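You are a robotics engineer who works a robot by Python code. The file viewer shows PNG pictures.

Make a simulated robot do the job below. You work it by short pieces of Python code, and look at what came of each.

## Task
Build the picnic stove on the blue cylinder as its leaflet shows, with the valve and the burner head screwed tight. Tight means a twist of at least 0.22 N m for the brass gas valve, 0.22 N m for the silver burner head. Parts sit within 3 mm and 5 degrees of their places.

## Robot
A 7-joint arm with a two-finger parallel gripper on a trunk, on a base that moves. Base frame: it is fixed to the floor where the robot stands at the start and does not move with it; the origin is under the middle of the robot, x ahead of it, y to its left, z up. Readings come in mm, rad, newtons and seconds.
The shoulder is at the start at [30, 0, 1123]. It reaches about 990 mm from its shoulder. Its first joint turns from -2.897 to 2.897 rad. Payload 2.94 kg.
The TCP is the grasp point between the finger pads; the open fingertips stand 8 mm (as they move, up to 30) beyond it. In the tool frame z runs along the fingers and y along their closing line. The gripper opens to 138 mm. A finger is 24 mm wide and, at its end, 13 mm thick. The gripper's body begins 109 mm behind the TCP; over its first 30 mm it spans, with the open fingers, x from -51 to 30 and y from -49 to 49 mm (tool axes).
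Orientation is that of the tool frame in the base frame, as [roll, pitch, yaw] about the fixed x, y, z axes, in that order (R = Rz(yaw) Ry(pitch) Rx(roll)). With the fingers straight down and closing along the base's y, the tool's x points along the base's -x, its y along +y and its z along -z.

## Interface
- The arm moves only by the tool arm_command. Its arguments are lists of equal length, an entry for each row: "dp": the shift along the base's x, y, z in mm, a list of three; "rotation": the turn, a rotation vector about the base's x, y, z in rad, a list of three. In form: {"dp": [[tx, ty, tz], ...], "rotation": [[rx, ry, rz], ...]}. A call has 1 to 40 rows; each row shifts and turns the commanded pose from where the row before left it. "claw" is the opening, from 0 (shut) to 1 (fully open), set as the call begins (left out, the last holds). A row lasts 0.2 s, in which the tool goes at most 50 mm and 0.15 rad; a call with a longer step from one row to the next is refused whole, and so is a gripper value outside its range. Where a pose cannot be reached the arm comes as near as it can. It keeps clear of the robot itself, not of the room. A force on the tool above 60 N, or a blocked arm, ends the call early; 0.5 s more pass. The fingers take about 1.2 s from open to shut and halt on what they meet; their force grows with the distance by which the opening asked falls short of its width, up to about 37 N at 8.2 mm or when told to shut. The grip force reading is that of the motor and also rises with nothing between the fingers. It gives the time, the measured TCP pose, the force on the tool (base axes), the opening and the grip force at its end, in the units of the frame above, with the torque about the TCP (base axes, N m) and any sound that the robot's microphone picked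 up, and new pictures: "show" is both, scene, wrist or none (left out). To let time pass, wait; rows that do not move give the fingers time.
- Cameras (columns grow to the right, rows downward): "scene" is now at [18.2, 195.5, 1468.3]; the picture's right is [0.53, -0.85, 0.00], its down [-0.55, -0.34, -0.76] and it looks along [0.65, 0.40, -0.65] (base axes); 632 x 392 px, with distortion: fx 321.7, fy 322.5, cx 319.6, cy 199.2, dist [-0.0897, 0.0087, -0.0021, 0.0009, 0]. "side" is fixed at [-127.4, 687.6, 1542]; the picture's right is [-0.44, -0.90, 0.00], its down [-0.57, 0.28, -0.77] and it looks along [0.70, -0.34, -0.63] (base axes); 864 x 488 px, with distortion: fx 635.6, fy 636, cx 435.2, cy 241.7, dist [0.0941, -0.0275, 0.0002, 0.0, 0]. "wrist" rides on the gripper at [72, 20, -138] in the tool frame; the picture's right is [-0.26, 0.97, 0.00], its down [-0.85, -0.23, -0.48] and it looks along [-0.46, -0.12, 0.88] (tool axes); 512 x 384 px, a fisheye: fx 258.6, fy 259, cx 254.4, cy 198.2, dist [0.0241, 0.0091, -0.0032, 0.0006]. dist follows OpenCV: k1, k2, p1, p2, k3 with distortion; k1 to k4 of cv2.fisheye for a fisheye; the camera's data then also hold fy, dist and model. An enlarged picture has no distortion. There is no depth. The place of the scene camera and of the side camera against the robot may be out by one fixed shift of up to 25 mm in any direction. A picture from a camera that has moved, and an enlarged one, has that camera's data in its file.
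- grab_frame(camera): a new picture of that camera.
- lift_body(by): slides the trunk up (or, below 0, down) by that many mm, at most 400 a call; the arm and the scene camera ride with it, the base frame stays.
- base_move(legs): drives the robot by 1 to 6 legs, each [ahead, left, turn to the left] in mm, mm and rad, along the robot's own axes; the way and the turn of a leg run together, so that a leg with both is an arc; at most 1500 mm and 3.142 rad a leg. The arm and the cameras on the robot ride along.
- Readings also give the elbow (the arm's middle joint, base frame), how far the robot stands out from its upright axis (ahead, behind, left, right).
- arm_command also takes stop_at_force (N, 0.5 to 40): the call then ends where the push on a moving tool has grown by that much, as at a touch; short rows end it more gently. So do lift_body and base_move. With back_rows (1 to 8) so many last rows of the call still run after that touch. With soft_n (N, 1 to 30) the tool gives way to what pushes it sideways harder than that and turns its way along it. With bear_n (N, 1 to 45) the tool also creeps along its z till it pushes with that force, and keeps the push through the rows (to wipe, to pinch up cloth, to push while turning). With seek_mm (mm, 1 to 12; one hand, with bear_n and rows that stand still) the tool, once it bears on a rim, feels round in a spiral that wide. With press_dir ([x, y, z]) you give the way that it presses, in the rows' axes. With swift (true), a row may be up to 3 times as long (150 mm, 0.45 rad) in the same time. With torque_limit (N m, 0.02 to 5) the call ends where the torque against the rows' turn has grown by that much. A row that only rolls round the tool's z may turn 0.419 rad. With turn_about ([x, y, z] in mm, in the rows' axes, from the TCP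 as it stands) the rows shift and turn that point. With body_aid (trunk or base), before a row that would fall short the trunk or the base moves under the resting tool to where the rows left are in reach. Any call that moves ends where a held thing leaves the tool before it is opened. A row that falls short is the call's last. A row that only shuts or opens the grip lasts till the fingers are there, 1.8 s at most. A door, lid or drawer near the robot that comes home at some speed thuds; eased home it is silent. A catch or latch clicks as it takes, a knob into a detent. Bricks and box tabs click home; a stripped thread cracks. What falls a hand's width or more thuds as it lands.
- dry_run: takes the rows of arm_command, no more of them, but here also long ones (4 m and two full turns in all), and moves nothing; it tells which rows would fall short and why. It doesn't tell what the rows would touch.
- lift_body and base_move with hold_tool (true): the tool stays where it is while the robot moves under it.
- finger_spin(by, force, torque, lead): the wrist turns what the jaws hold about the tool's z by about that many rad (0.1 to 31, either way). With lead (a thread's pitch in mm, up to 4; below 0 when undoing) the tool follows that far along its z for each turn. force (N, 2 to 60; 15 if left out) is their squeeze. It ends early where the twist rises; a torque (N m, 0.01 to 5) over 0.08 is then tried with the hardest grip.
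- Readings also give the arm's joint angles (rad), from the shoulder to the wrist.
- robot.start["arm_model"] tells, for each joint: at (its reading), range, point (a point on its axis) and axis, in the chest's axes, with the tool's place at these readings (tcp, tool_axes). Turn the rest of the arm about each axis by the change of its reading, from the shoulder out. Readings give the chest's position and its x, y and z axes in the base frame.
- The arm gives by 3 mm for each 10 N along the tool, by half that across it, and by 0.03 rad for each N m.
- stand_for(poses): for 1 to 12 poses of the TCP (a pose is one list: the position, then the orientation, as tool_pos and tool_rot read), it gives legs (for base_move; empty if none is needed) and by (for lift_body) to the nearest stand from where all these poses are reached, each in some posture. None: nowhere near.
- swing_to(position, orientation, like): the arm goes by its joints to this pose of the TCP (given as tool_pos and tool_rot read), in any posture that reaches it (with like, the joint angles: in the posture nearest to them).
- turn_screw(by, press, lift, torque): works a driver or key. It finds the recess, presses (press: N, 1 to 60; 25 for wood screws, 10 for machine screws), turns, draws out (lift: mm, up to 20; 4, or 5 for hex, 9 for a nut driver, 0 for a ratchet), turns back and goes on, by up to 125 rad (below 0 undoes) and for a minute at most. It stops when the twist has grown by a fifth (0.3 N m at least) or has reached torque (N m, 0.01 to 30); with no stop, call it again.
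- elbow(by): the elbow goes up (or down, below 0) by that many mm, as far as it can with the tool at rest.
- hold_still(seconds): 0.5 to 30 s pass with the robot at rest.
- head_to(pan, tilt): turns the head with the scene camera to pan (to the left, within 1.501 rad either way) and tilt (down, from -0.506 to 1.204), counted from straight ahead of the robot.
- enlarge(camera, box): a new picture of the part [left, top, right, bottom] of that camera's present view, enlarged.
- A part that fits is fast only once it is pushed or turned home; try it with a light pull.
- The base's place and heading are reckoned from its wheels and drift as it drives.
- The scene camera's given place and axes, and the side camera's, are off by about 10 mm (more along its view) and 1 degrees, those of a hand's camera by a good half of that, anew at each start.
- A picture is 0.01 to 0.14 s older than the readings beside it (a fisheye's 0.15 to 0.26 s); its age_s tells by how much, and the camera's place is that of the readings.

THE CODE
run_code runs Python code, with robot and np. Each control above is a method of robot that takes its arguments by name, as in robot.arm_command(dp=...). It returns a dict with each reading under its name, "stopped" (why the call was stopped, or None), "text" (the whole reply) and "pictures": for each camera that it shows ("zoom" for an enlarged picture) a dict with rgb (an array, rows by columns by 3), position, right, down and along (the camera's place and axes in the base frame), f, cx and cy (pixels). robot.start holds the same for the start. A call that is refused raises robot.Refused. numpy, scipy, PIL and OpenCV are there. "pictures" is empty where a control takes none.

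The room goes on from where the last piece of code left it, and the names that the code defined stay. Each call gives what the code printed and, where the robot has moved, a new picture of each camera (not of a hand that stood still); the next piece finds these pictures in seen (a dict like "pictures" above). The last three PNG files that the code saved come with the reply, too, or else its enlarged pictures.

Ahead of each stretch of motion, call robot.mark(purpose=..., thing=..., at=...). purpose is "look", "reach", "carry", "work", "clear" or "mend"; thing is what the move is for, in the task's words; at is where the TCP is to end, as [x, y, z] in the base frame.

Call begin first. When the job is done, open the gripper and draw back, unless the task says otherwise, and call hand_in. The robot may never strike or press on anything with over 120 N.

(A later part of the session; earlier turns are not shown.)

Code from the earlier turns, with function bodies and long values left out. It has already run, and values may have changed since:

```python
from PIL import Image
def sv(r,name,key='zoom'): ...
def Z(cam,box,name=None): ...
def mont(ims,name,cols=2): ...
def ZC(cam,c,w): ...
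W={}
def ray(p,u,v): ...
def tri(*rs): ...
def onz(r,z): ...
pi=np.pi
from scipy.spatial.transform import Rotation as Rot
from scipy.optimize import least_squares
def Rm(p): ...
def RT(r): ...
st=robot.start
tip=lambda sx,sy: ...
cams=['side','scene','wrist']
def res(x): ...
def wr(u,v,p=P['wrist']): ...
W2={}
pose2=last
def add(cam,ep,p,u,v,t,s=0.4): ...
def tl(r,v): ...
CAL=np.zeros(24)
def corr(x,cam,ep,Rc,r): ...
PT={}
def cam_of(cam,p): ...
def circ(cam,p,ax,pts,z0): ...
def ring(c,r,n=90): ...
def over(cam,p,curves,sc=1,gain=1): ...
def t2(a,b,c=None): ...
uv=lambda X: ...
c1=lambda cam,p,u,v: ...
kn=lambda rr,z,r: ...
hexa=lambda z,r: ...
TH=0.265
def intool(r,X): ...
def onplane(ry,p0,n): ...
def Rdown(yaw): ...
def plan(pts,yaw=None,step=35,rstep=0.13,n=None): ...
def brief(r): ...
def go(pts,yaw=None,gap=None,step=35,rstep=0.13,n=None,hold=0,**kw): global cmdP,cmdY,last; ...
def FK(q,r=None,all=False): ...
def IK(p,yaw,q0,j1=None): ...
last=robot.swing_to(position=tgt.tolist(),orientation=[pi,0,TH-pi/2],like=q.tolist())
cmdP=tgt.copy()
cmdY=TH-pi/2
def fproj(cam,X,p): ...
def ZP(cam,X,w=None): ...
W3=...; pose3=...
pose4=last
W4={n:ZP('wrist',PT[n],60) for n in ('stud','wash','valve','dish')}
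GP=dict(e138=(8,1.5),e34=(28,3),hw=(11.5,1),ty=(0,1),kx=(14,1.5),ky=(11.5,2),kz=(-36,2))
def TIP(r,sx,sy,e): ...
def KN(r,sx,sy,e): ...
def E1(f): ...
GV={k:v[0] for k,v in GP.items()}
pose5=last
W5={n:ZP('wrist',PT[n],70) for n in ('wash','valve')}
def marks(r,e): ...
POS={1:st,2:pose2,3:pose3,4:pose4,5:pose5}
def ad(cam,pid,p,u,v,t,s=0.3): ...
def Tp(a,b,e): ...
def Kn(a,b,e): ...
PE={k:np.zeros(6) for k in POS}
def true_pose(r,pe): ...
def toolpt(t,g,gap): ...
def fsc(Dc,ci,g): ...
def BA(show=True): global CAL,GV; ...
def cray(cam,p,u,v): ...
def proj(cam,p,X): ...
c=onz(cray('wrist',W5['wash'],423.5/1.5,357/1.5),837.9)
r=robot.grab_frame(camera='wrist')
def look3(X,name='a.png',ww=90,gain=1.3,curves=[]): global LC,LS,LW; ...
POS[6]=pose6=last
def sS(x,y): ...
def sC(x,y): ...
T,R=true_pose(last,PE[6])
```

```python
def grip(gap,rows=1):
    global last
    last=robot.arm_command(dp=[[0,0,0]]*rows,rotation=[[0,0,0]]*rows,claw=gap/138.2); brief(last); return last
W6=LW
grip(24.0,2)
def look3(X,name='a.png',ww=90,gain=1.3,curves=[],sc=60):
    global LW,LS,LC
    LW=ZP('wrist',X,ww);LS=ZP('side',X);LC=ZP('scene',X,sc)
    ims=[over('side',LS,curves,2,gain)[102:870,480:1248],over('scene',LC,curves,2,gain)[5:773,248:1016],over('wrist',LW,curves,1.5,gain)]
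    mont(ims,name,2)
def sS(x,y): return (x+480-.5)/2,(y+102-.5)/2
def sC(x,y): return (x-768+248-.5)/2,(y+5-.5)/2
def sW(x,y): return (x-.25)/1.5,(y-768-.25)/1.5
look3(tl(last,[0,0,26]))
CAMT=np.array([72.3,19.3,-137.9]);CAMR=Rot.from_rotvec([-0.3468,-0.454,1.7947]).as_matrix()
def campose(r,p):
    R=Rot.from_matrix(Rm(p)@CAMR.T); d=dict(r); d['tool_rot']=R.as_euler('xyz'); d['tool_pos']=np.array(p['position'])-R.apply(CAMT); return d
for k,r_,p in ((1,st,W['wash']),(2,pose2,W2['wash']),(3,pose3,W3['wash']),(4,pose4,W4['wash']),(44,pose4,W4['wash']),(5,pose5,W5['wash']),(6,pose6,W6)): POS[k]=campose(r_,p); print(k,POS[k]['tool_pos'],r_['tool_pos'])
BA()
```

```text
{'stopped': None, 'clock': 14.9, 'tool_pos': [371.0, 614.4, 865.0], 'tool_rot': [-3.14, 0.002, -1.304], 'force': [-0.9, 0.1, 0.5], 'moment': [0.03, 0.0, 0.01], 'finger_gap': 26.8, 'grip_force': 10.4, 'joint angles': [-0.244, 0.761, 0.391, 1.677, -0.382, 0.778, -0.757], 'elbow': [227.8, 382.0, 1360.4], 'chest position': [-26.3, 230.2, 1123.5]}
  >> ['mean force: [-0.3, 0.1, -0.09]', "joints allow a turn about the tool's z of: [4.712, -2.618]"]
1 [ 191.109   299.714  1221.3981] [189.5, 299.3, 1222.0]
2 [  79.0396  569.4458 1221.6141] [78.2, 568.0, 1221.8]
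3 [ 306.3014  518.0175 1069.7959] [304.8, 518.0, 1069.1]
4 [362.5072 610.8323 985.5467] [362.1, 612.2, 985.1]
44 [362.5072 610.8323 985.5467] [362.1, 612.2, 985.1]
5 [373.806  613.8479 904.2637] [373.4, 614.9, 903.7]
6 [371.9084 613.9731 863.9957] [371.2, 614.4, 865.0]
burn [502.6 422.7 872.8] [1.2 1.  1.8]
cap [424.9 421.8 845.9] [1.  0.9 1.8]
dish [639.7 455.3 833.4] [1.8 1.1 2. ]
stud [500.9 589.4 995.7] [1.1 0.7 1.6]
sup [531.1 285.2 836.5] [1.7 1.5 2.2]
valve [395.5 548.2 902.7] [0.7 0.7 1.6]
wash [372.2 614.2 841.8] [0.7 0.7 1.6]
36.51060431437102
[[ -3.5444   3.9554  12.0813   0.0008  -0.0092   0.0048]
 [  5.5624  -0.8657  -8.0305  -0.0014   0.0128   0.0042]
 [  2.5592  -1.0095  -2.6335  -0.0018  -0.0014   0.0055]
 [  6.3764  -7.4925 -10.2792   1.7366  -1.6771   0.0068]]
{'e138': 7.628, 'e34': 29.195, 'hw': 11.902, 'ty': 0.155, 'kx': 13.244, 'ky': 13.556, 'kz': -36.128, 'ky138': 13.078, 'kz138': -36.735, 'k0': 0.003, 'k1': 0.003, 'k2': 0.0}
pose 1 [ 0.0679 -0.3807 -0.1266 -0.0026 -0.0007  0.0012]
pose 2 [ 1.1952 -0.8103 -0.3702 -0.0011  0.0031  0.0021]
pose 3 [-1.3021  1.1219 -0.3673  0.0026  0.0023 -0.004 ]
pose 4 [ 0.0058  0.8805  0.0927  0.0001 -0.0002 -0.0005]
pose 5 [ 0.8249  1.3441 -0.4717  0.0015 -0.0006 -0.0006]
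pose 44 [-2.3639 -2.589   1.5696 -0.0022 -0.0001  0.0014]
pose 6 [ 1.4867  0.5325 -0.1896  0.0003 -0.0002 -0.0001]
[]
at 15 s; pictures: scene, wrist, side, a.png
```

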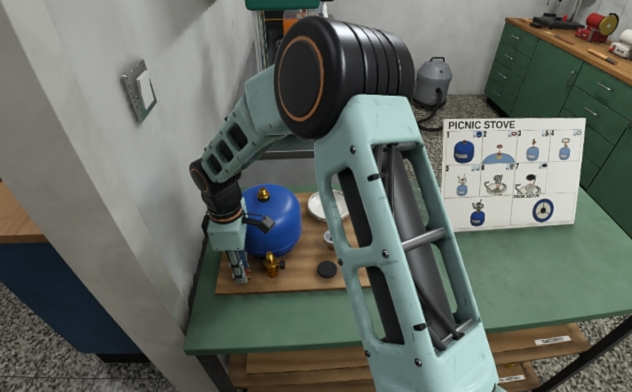

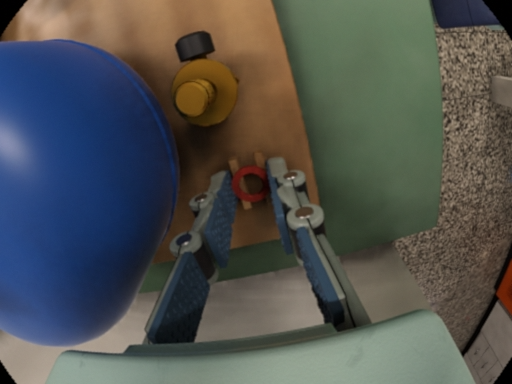

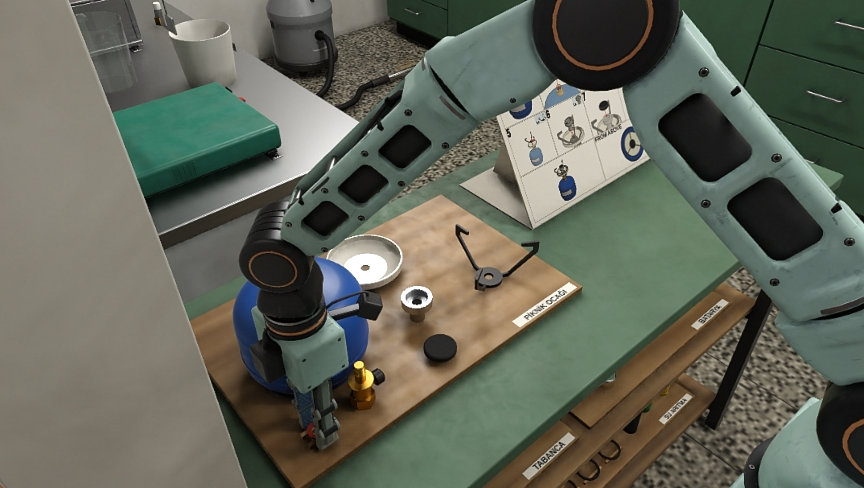

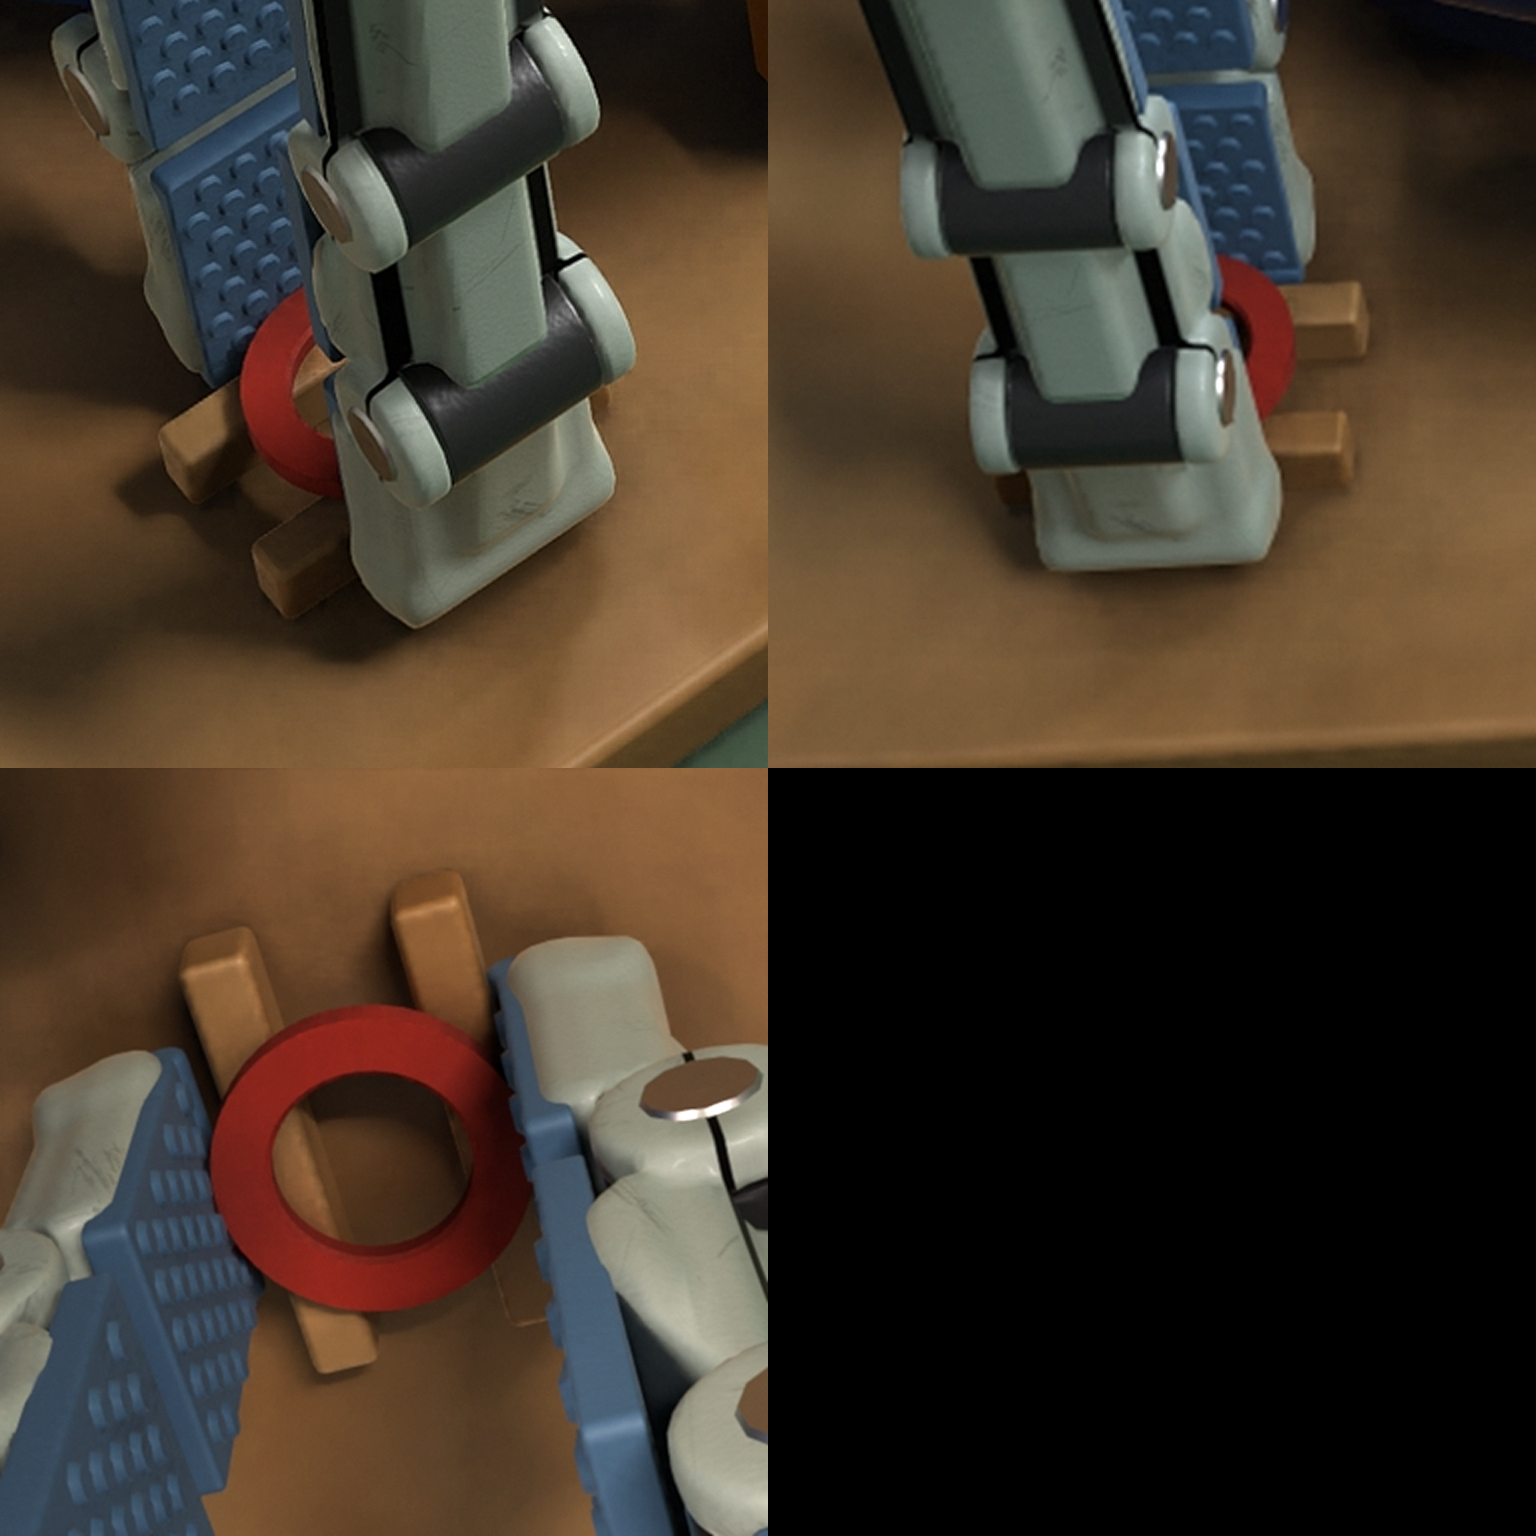

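```python
sx=PT['stud'][:2].copy()
robot.mark(purpose='carry',thing='red washer onto the stud of the blue cylinder',at=[*sx,1010])
def go2(segs,gap=None,hold=0,dry=False,**kw):
    # segs: list of (pts,yaw,step); one call
    global cmdP,cmdY,last
    p0,y0=cmdP.copy(),cmdY;DP=[];RO=[]
    for pts,yaw,step in segs:
        dp,ro=plan(pts,yaw,step);DP+=dp;RO+=ro;cmdP=np.array(pts[-1],float)
        if yaw is not None: cmdY=yaw
    DP+=[[0,0,0]]*hold;RO+=[[0,0,0]]*hold
    if gap is not None: kw['claw']=gap/138.2
    try: last=robot.arm_command(dp=DP,rotation=RO,**kw)
    except Exception: cmdP,cmdY=p0,y0; raise
    brief(last)
    if last['stopped']: cmdP=np.array(last['tool_pos'],float)
def flow(pts,yaw=None,gap=None,step=32,skip=(0,0),hold=2,**kw):
    global cmdP,cmdY,last
    dy=0 if yaw is None else yaw-cmdY
    n=max(len(plan(pts,None,step)[0]),int(np.ceil(abs(dy)/0.145))+sum(skip))
    dp,_=plan(pts,None,n=n); m=n-sum(skip)
    ro=[[0,0,0]]*skip[0]+[[0,0,dy/m]]*m+[[0,0,0]]*skip[1]
    t=robot.dry_run(dp=dp,rotation=ro)['text']
    if 'every row' not in t: print('DRY:',t); return None
    if gap is not None: kw['claw']=gap/138.2
    last=robot.arm_command(dp=dp+[[0,0,0]]*hold,rotation=ro+[[0,0,0]]*hold,**kw); brief(last)
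    cmdP=np.array(pts[-1],float); cmdY+=dy
    if last['stopped']: cmdP=np.array(last['tool_pos'],float)
    return last
flow([np.r_[cmdP[:2],1055],np.r_[sx-[1,0],1050],np.r_[sx-[1,0],1031]],TH-pi,skip=(3,1),hold=3)
look3(PT['stud']+[0,0,8])
```

```text
{'stopped': None, 'clock': 18.6, 'tool_pos': [501.4, 590.4, 1031.2], 'tool_rot': [-3.141, 0.003, -2.877], 'force': [-1.0, 0.6, -0.6], 'moment': [0.01, 0.02, -0.01], 'finger_gap': 26.8, 'grip_force': 9.7, 'joint angles': [-0.29, 0.723, 0.101, 1.143, -0.07, 1.279, 0.389], 'elbow': [226.8, 381.9, 1369.7], 'chest position': [-26.2, 230.2, 1123.5]}
  >> ['mean force: [0.11, -0.13, -0.19]', "joints allow a turn about the tool's z of: [2.967, -3.84]"]
at 19 s; pictures: scene, wrist, side, a.png
```

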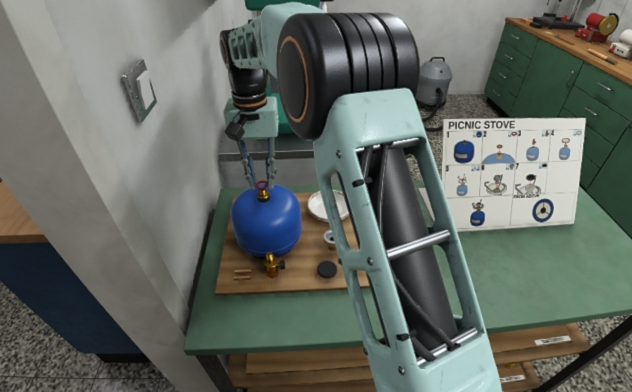

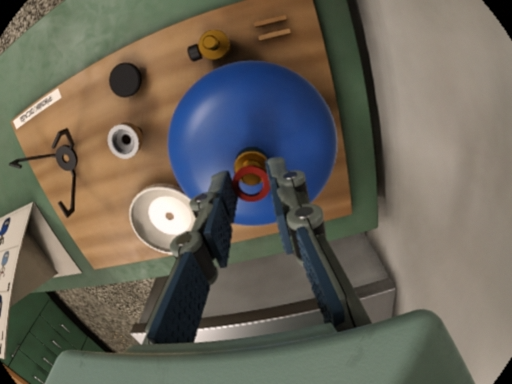

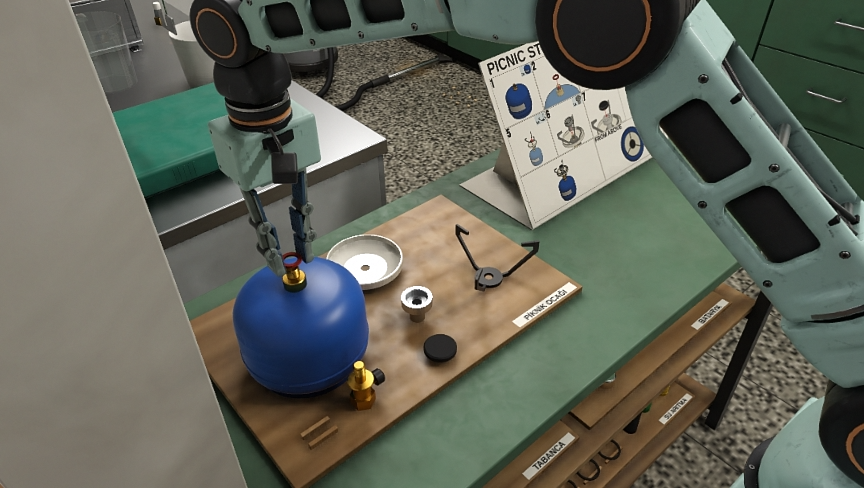

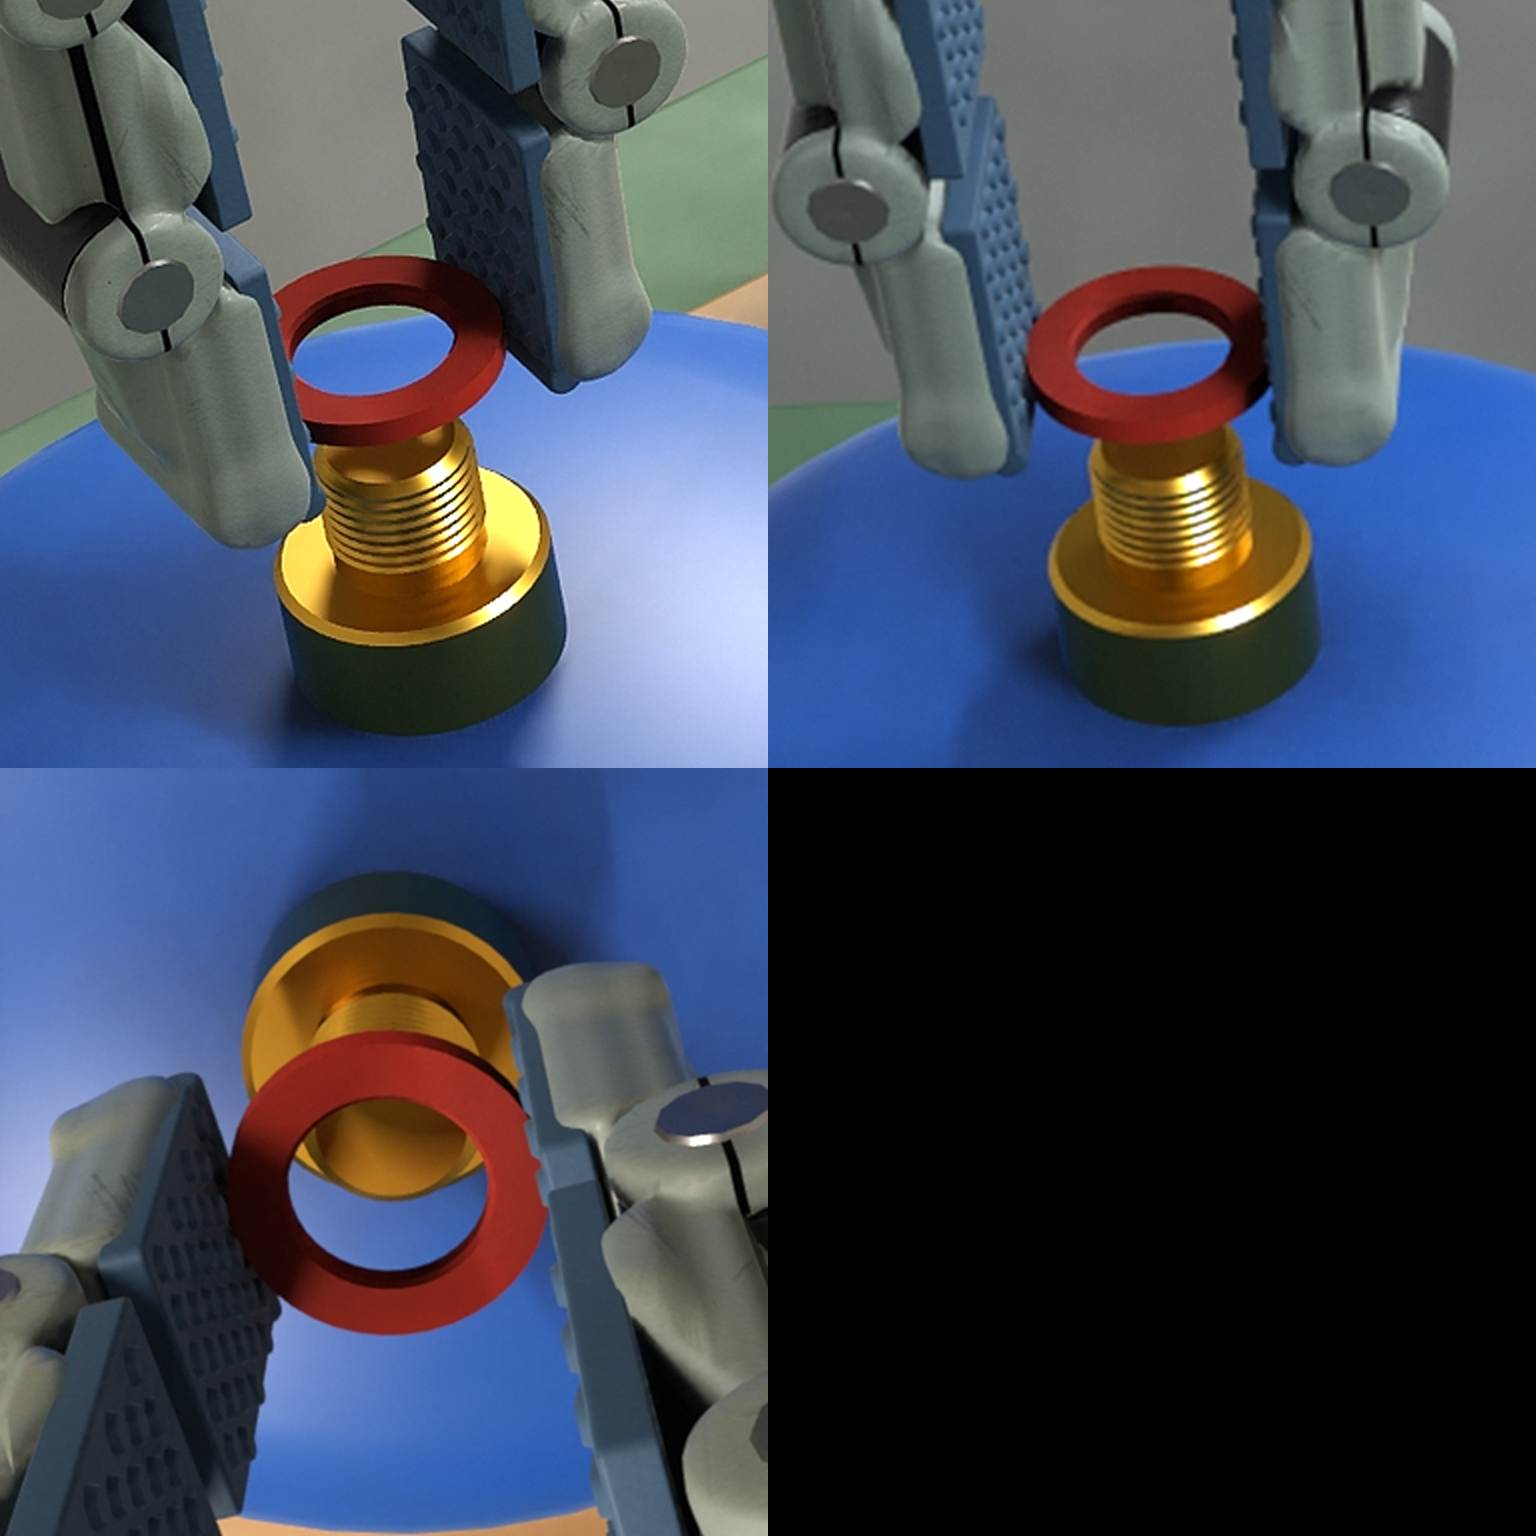

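```python
def cen(cam,p,pts,z):
    Q=np.array([onz(cray(cam,p,*q),z)[:2] for q in pts])
    s=least_squares(lambda x:np.linalg.norm(Q-x[:2],axis=1)-x[2],np.r_[Q.mean(0),10]); c=np.r_[s.x[:2],z]
    o=cray(cam,p,*pts[0])[0]; d=c-o
    return (o,d/np.linalg.norm(d)),s.x[2]
def c3(z,s=None,c=None,w=None):
    R={}
    for cam,p,f,pts in (('side',LS,sS,s),('scene',LC,sC,c),('wrist',LW,sW,w)):
        if pts is None: continue
        if len(pts)==1: R[cam]=cray(cam,p,*f(*pts[0]));rr=0
        else: R[cam],rr=cen(cam,p,[f(*q) for q in pts],z)
        print('  ',cam,onz(R[cam],z).round(2),round(rr,2))
    if len(R)>1: print(tri(*R.values()))
    return R
def rel(A,Bq,ref=None):
    # place of A with each camera's rays shifted so that Bq's rays meet
    ref=tri(*Bq.values())[0] if ref is None else ref; rs=[]
    for k in A:
        o,d=Bq[k]; w=ref-o; rs.append((A[k][0]+w-d*(w@d),A[k][1]))
    Mx=sum(np.eye(3)-np.outer(d,d) for o,d in rs); X=np.linalg.solve(Mx,sum((np.eye(3)-np.outer(d,d))@o for o,d in rs))
    print('rel',(X-ref).round(2),tri(*rs)[1]); return X-ref
A=c3(1009,[(456,335),(360,396),(385,282),(300,375),(440,362)],[(1073,348),(1233,339),(1160,291),(1145,396)],[(288,1188),(491,1194),(390,1096),(388,1287)])
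Bq=c3(979,[(273,573),(552,528),(400,646),(310,626),(510,604),(500,470)],[(1048,567),(1313,545),(1175,638),(1090,619),(1280,603),(1270,487)],[(241,1055),(392,912),(393,1200),(288,951),(497,952)])
d=rel(A,Bq)
print(campose(last,LW)['tool_pos'],cmdP)
X1=tri(*A.values())[0];X2=tri(*Bq.values())[0]
def ov3(curves,name='a.png',gain=1.3): mont([over('side',LS,curves,2,gain)[102:870,480:1248],over('scene',LC,curves,2,gain)[5:773,248:1016],over('wrist',LW,curves,1.5,gain)],name,2)
ov3([ring(X1,8.6),ring(X1,13.6),ring(X2,14.4),ring(X2+[0,0,16.7],7)])
POS[7]=campose(last,LW);GP['e27']=(29.4,1)
ad('side',7,LS,*sS(156,296),Kn(1,1,'e27'));ad('side',7,LS,*sS(625,72),Kn(1,-1,'e27'));ad('scene',7,LC,*sC(848,211),Kn(1,1,'e27'));ad('scene',7,LC,*sC(1370,194),Kn(1,-1,'e27'));ad('wrist',7,LW,*sW(715,1110),Kn(1,1,'e27'),.2)
for cam,p in (('side',LS),('scene',LC),('wrist',LW)):
    ad(cam,7,p,*proj(cam,p,onz(A[cam],1009))[0],'w7',.2);ad(cam,7,p,*proj(cam,p,onz(Bq[cam],979))[0],'collar',.2)
W7={n:ZP('wrist',PT[n],60) for n in ('valve','dish','burn','cap','sup')}
mont([over('wrist',W7[n],[ring(PT[n],1)]) for n in W7],'b.png',3)
```

```text
side [ 502.18  589.43 1009.  ] 8.83
   scene [ 501.87  589.95 1009.  ] 8.82
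   wrist [ 501.8   589.86 1009.  ] 8.7
(array([ 501.5,  589.7, 1009.5]), [0.2, 0.1, 0.2])
   side [502.51 589.56 979.  ] 14.64
   scene [501.96 590.22 979.  ] 14.41
   wrist [502.   589.98 979.  ] 14.78
(array([501.6, 589.9, 979.6]), [0.2, 0.3, 0.2])
rel [-0.09 -0.17 29.82] [0.1, 0.1, 0.1]
[ 500.9568  589.8696 1031.8595] [ 499.8988  589.4173 1031.    ]
at 19 s; pictures: a.png, b.png
```

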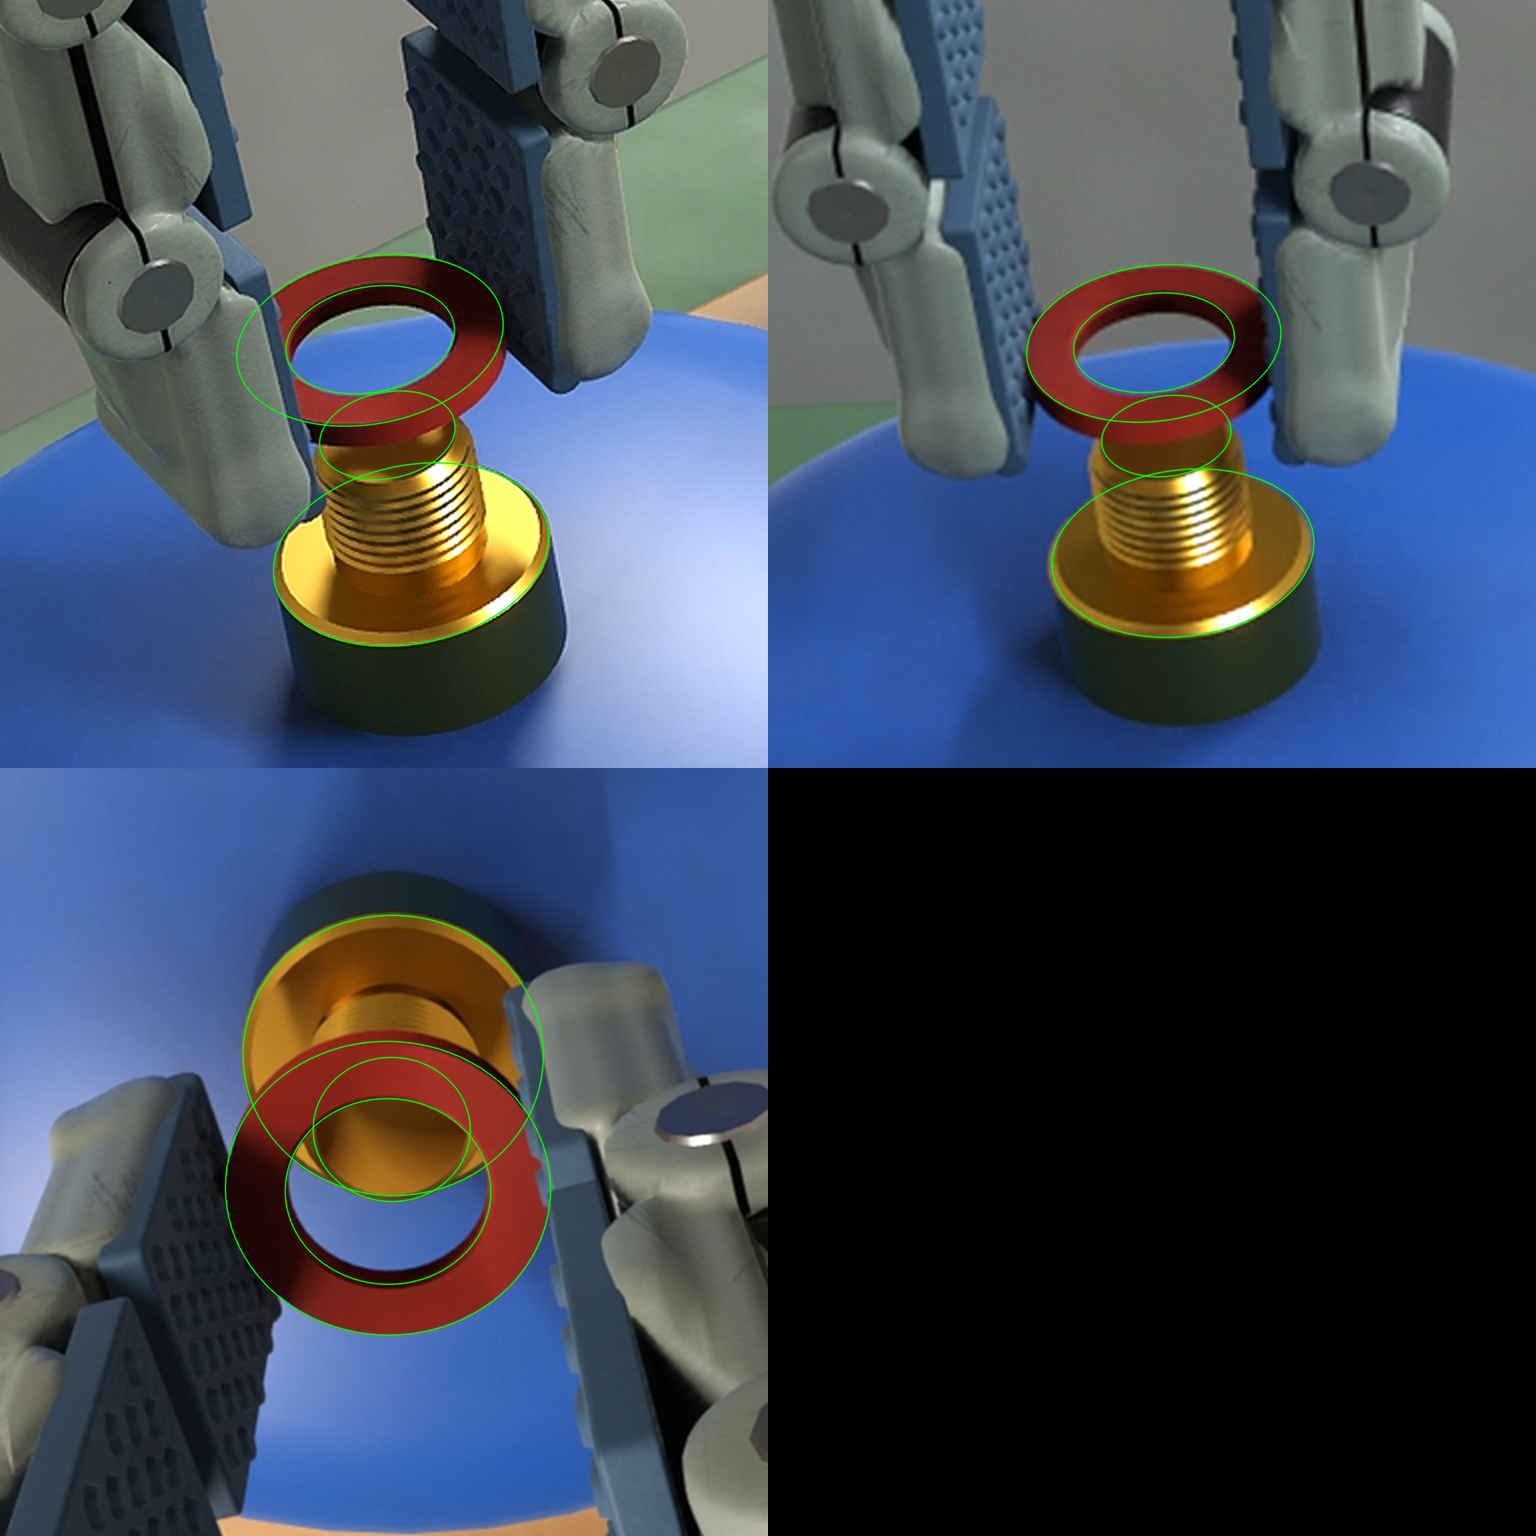

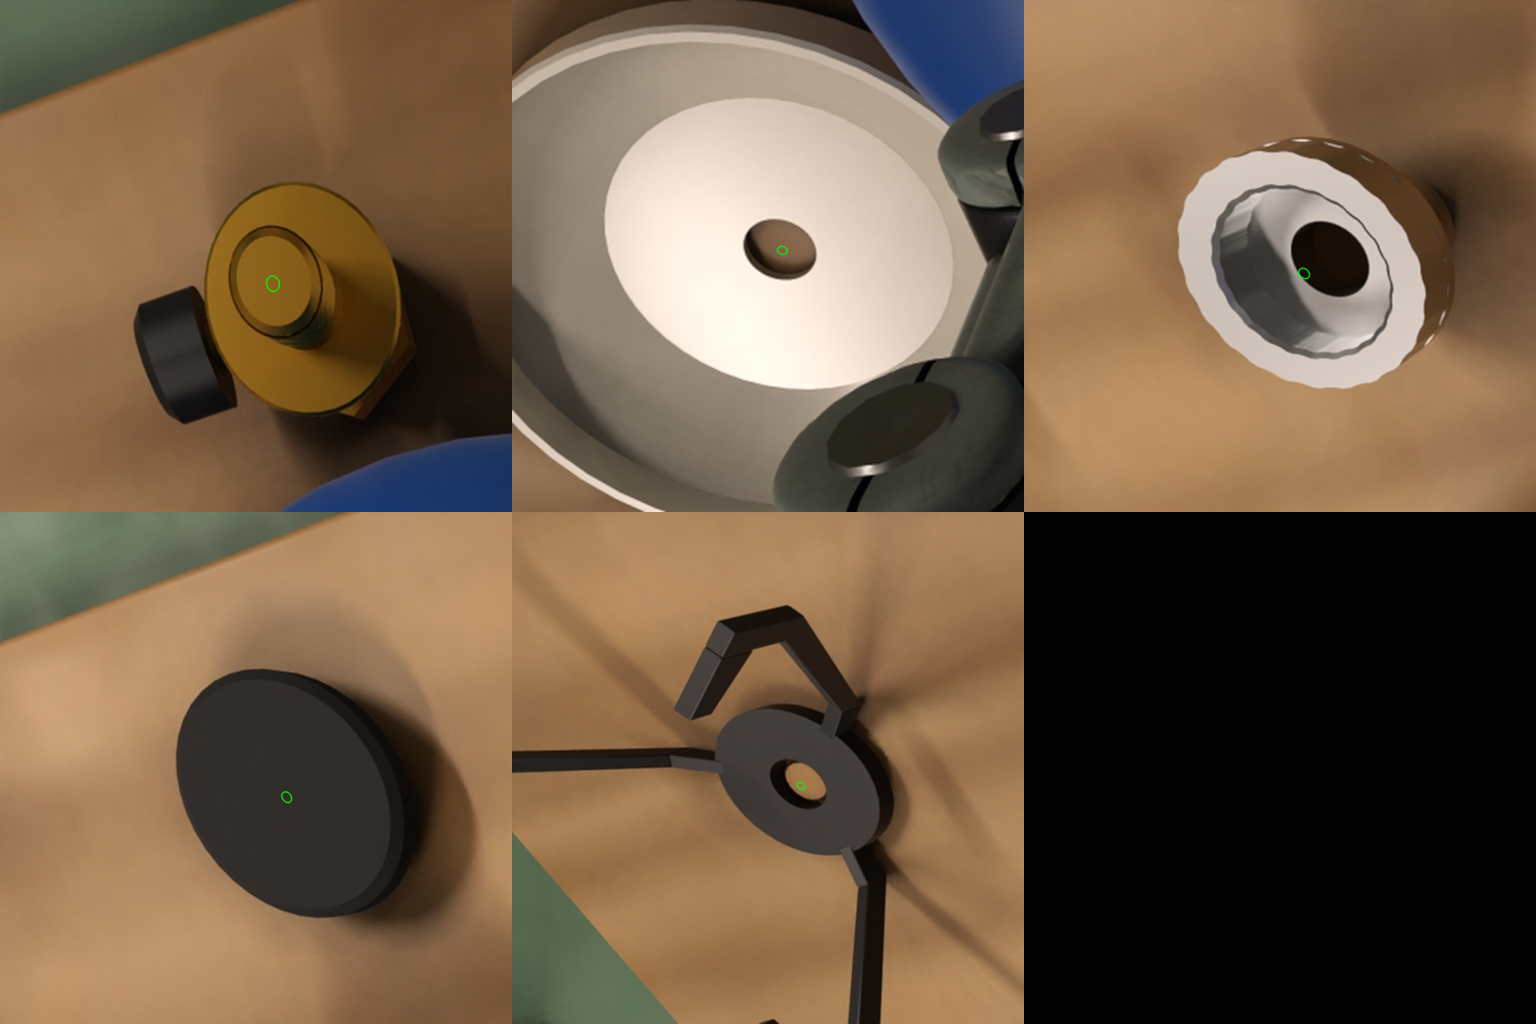

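```python
for n,u,v in [('valve',274,281),('dish',268,249),('burn',277,270),('cap',283,285),('sup',286,272)]: ad('wrist',7,W7[n],u,v,n,.25)
BA()
go([cmdP+[0.1,0.15,-20.5]],step=3.5,hold=2,stop_at_force=3)
look3(PT['stud']+[0,0,-5])
```

```text
burn [502.2 422.7 872.6] [0.9 0.9 1.3]
cap [425.  421.7 845.4] [0.8 0.8 1.3]
collar [501.4 589.8 979.3] [0.9 0.7 1.2]
dish [639.4 455.2 833. ] [1.5 0.9 1.6]
stud [500.9 589.4 995.2] [0.9 0.7 1.2]
sup [530.8 285.3 836.2] [1.2 1.3 1.6]
valve [395.4 548.2 902.3] [0.6 0.6 1.2]
w7 [ 501.3  589.6 1009.1] [0.9 0.7 1.2]
wash [372.1 614.2 841.4] [0.6 0.6 1.2]
41.02548992823439
[[ -4.2613   4.1666  11.6166   0.0007  -0.0083   0.0046]
 [  5.4924  -0.8775  -8.267   -0.0018   0.0127   0.0046]
 [  2.5589  -1.2751  -2.2089  -0.0019  -0.0013   0.0056]
 [  6.6038  -7.6787 -10.5622   1.915   -1.7043   0.0071]]
{'e138': 8.143, 'e34': 29.752, 'hw': 11.9, 'ty': 0.192, 'kx': 13.234, 'ky': 13.461, 'kz': -36.193, 'ky138': 13.163, 'kz138': -36.697, 'k0': 0.002, 'k1': 0.003, 'k2': 0.0, 'e27': 29.092}
pose 1 [ 0.2034 -0.4336 -0.0538 -0.0026 -0.      0.0009]
pose 2 [ 1.3272 -0.6308 -0.304  -0.0016  0.0035  0.0019]
pose 3 [-1.3225  1.1119 -0.35    0.0026  0.0024 -0.0041]
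pose 4 [ 0.0664  0.9371  0.0344  0.0001 -0.0005 -0.0004]
pose 5 [ 0.7382  1.3667 -0.4031  0.0014 -0.0008 -0.0004]
pose 44 [-2.405  -2.5401  1.6286 -0.0024  0.0001  0.0011]
pose 6 [ 1.3941  0.5303 -0.1026  0.0004 -0.0005 -0.    ]
pose 7 [-0.0906 -0.2399 -0.3089  0.0011 -0.0011  0.0007]
[(21, 'scene', 2, 'cap', [-0.2, -0.5, -0.2])]
{'stopped': None, 'clock': 20.6, 'tool_pos': [501.1, 588.2, 1011.2], 'tool_rot': [3.141, 0.003, -2.877], 'force': [0.3, 0.2, 1.4], 'moment': [0.01, -0.03, -0.01], 'finger_gap': 26.8, 'grip_force': 9.6, 'joint angles': [-0.288, 0.735, 0.101, 1.178, -0.072, 1.229, 0.391], 'elbow': [225.7, 385.0, 1363.5], 'chest position': [-26.3, 230.2, 1123.5]}
  >> ['mean force: [0.46, -0.06, 0.67]', "joints allow a turn about the tool's z of: [2.967, -3.84]"]
at 21 s; pictures: scene, wrist, side, a.png
```

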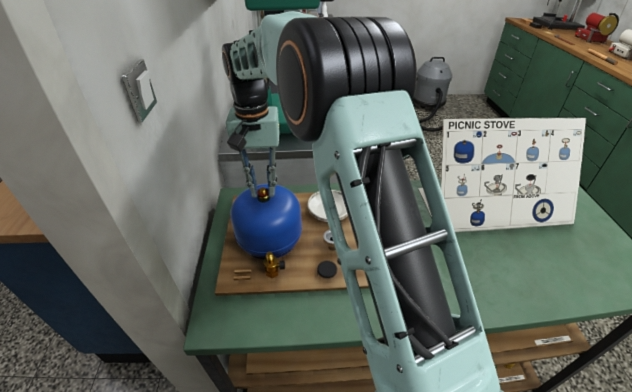

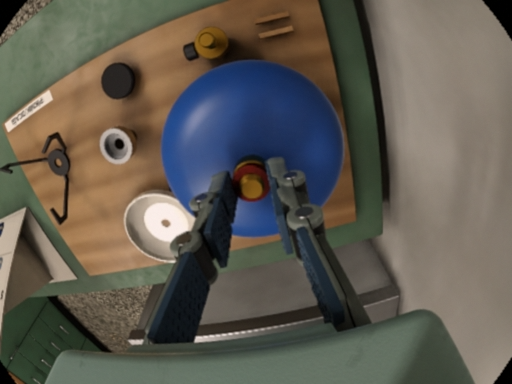

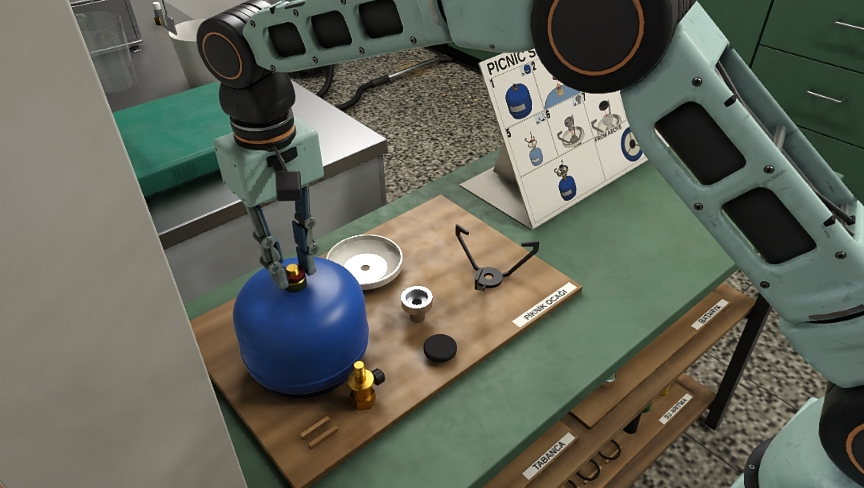

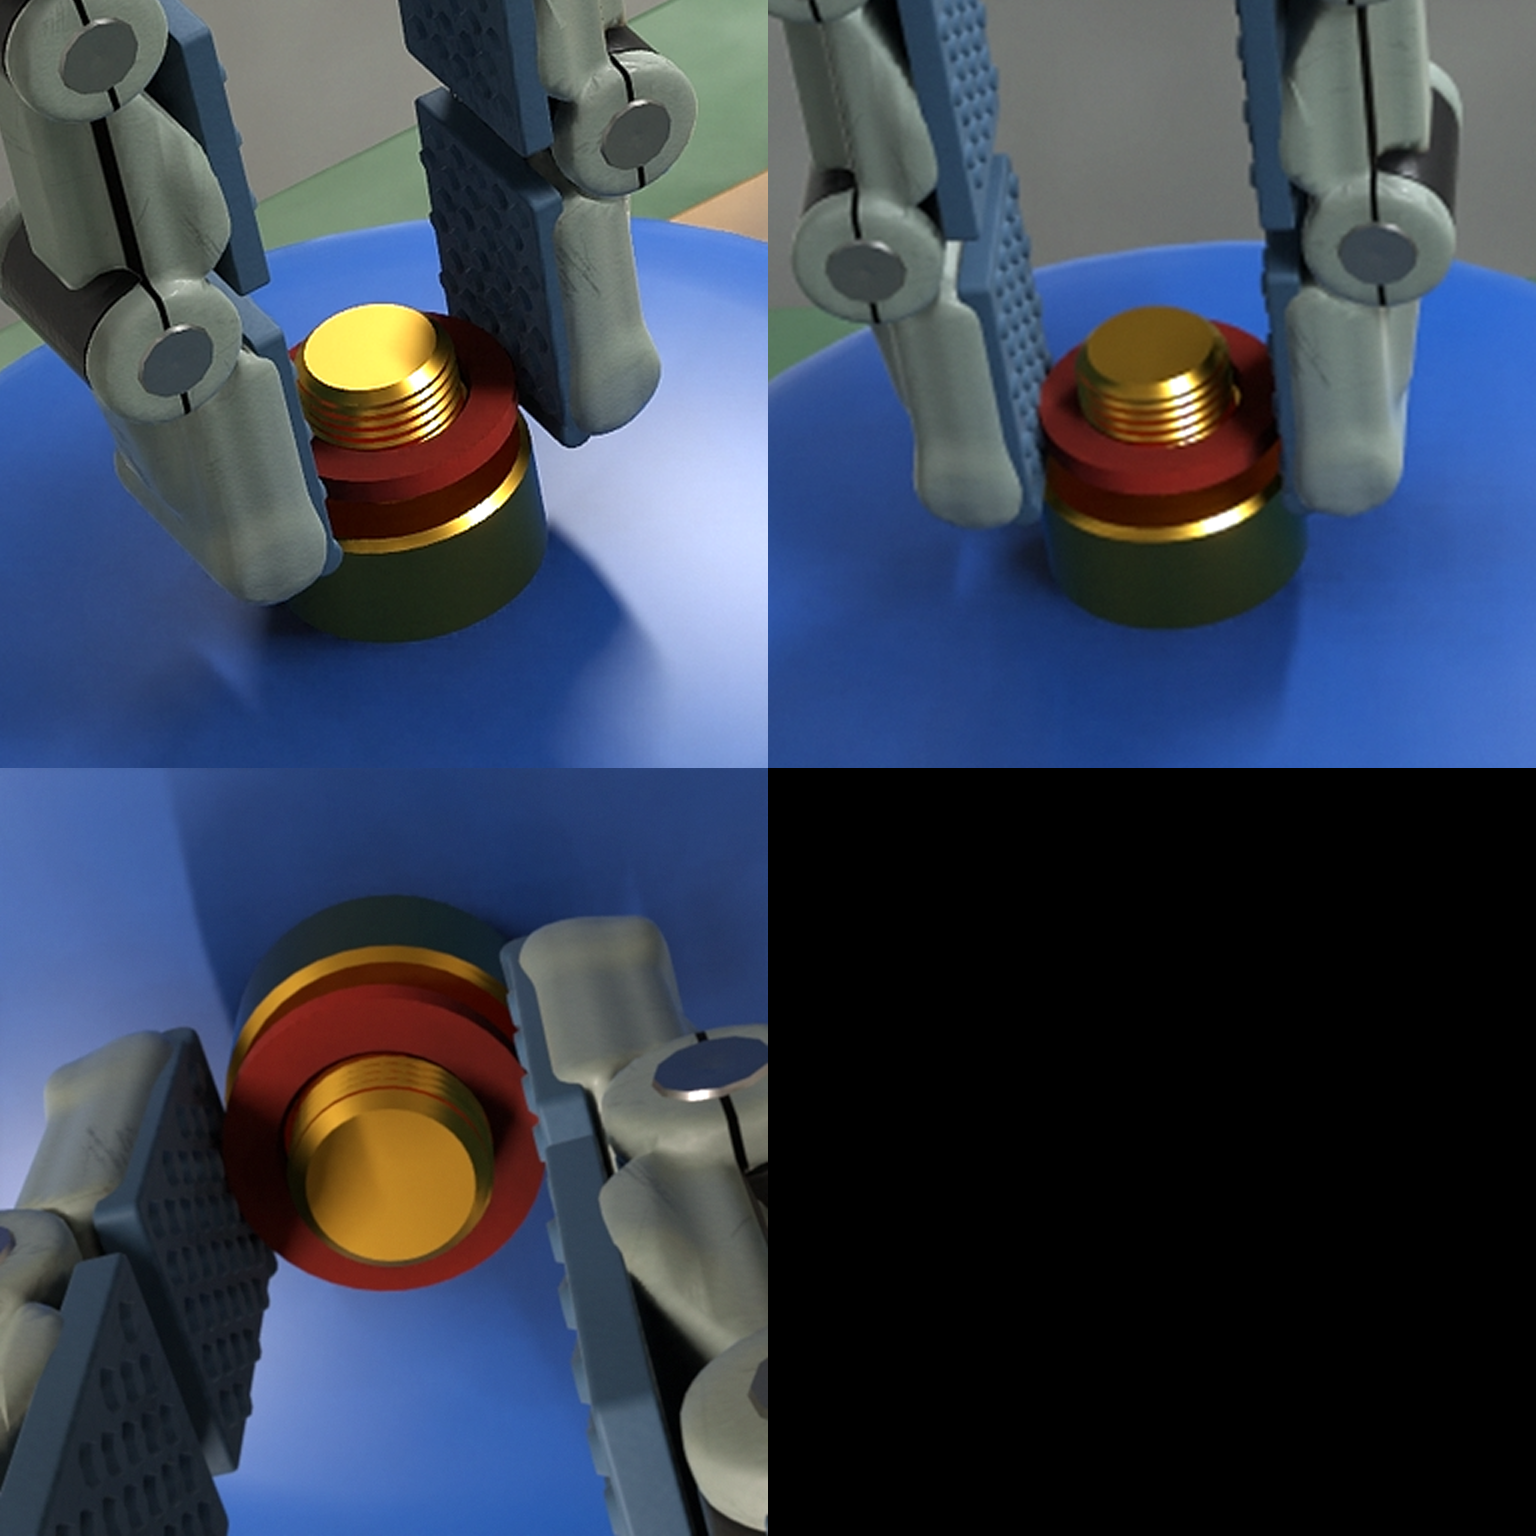

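```python
STUDCMD=cmdP.copy()
robot.mark(purpose='clear',thing='red washer',at=[*sx,1045])
grip(36)
vx=PT['valve'][:2]-[1.2,0.3]
robot.mark(purpose='reach',thing='brass gas valve',at=[*vx,905])
flow([np.r_[cmdP[:2],1048],np.r_[vx,1040],np.r_[vx,942]],hold=3,step=28)
look3(PT['valve']+[0,0,0],gain=1.6)
Image.fromarray(ZP('side',PT['stud'])['rgb']).save('b.png')
```

```text
{'stopped': None, 'clock': 21.2, 'tool_pos': [501.1, 588.2, 1011.1], 'tool_rot': [-3.141, 0.003, -2.877], 'force': [-0.8, -0.3, -0.2], 'moment': [0.04, 0.04, 0.04], 'finger_gap': 36.1, 'grip_force': 0.1, 'joint angles': [-0.288, 0.735, 0.101, 1.18, -0.072, 1.229, 0.391], 'elbow': [225.7, 385.0, 1363.5], 'chest position': [-26.3, 230.2, 1123.5]}
  >> ['mean force: [-0.01, -0.1, 0.28]', "joints allow a turn about the tool's z of: [2.967, -3.84]"]
{'stopped': None, 'clock': 23.7, 'tool_pos': [394.8, 546.6, 943.2], 'tool_rot': [-3.141, 0.003, -2.877], 'force': [-0.4, 0.8, -0.4], 'moment': [0.0, 0.02, 0.02], 'finger_gap': 36.1, 'grip_force': 0.0, 'joint angles': [-0.319, 0.531, 0.105, 1.754, -0.07, 0.859, 0.457], 'elbow': [177.8, 357.9, 1419.4], 'chest position': [-26.2, 230.2, 1123.5]}
  >> ['mean force: [0.26, 0.12, -0.43]', "joints allow a turn about the tool's z of: [3.316, -4.189]"]
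at 24 s; pictures: scene, wrist, side, a.png, b.png
```

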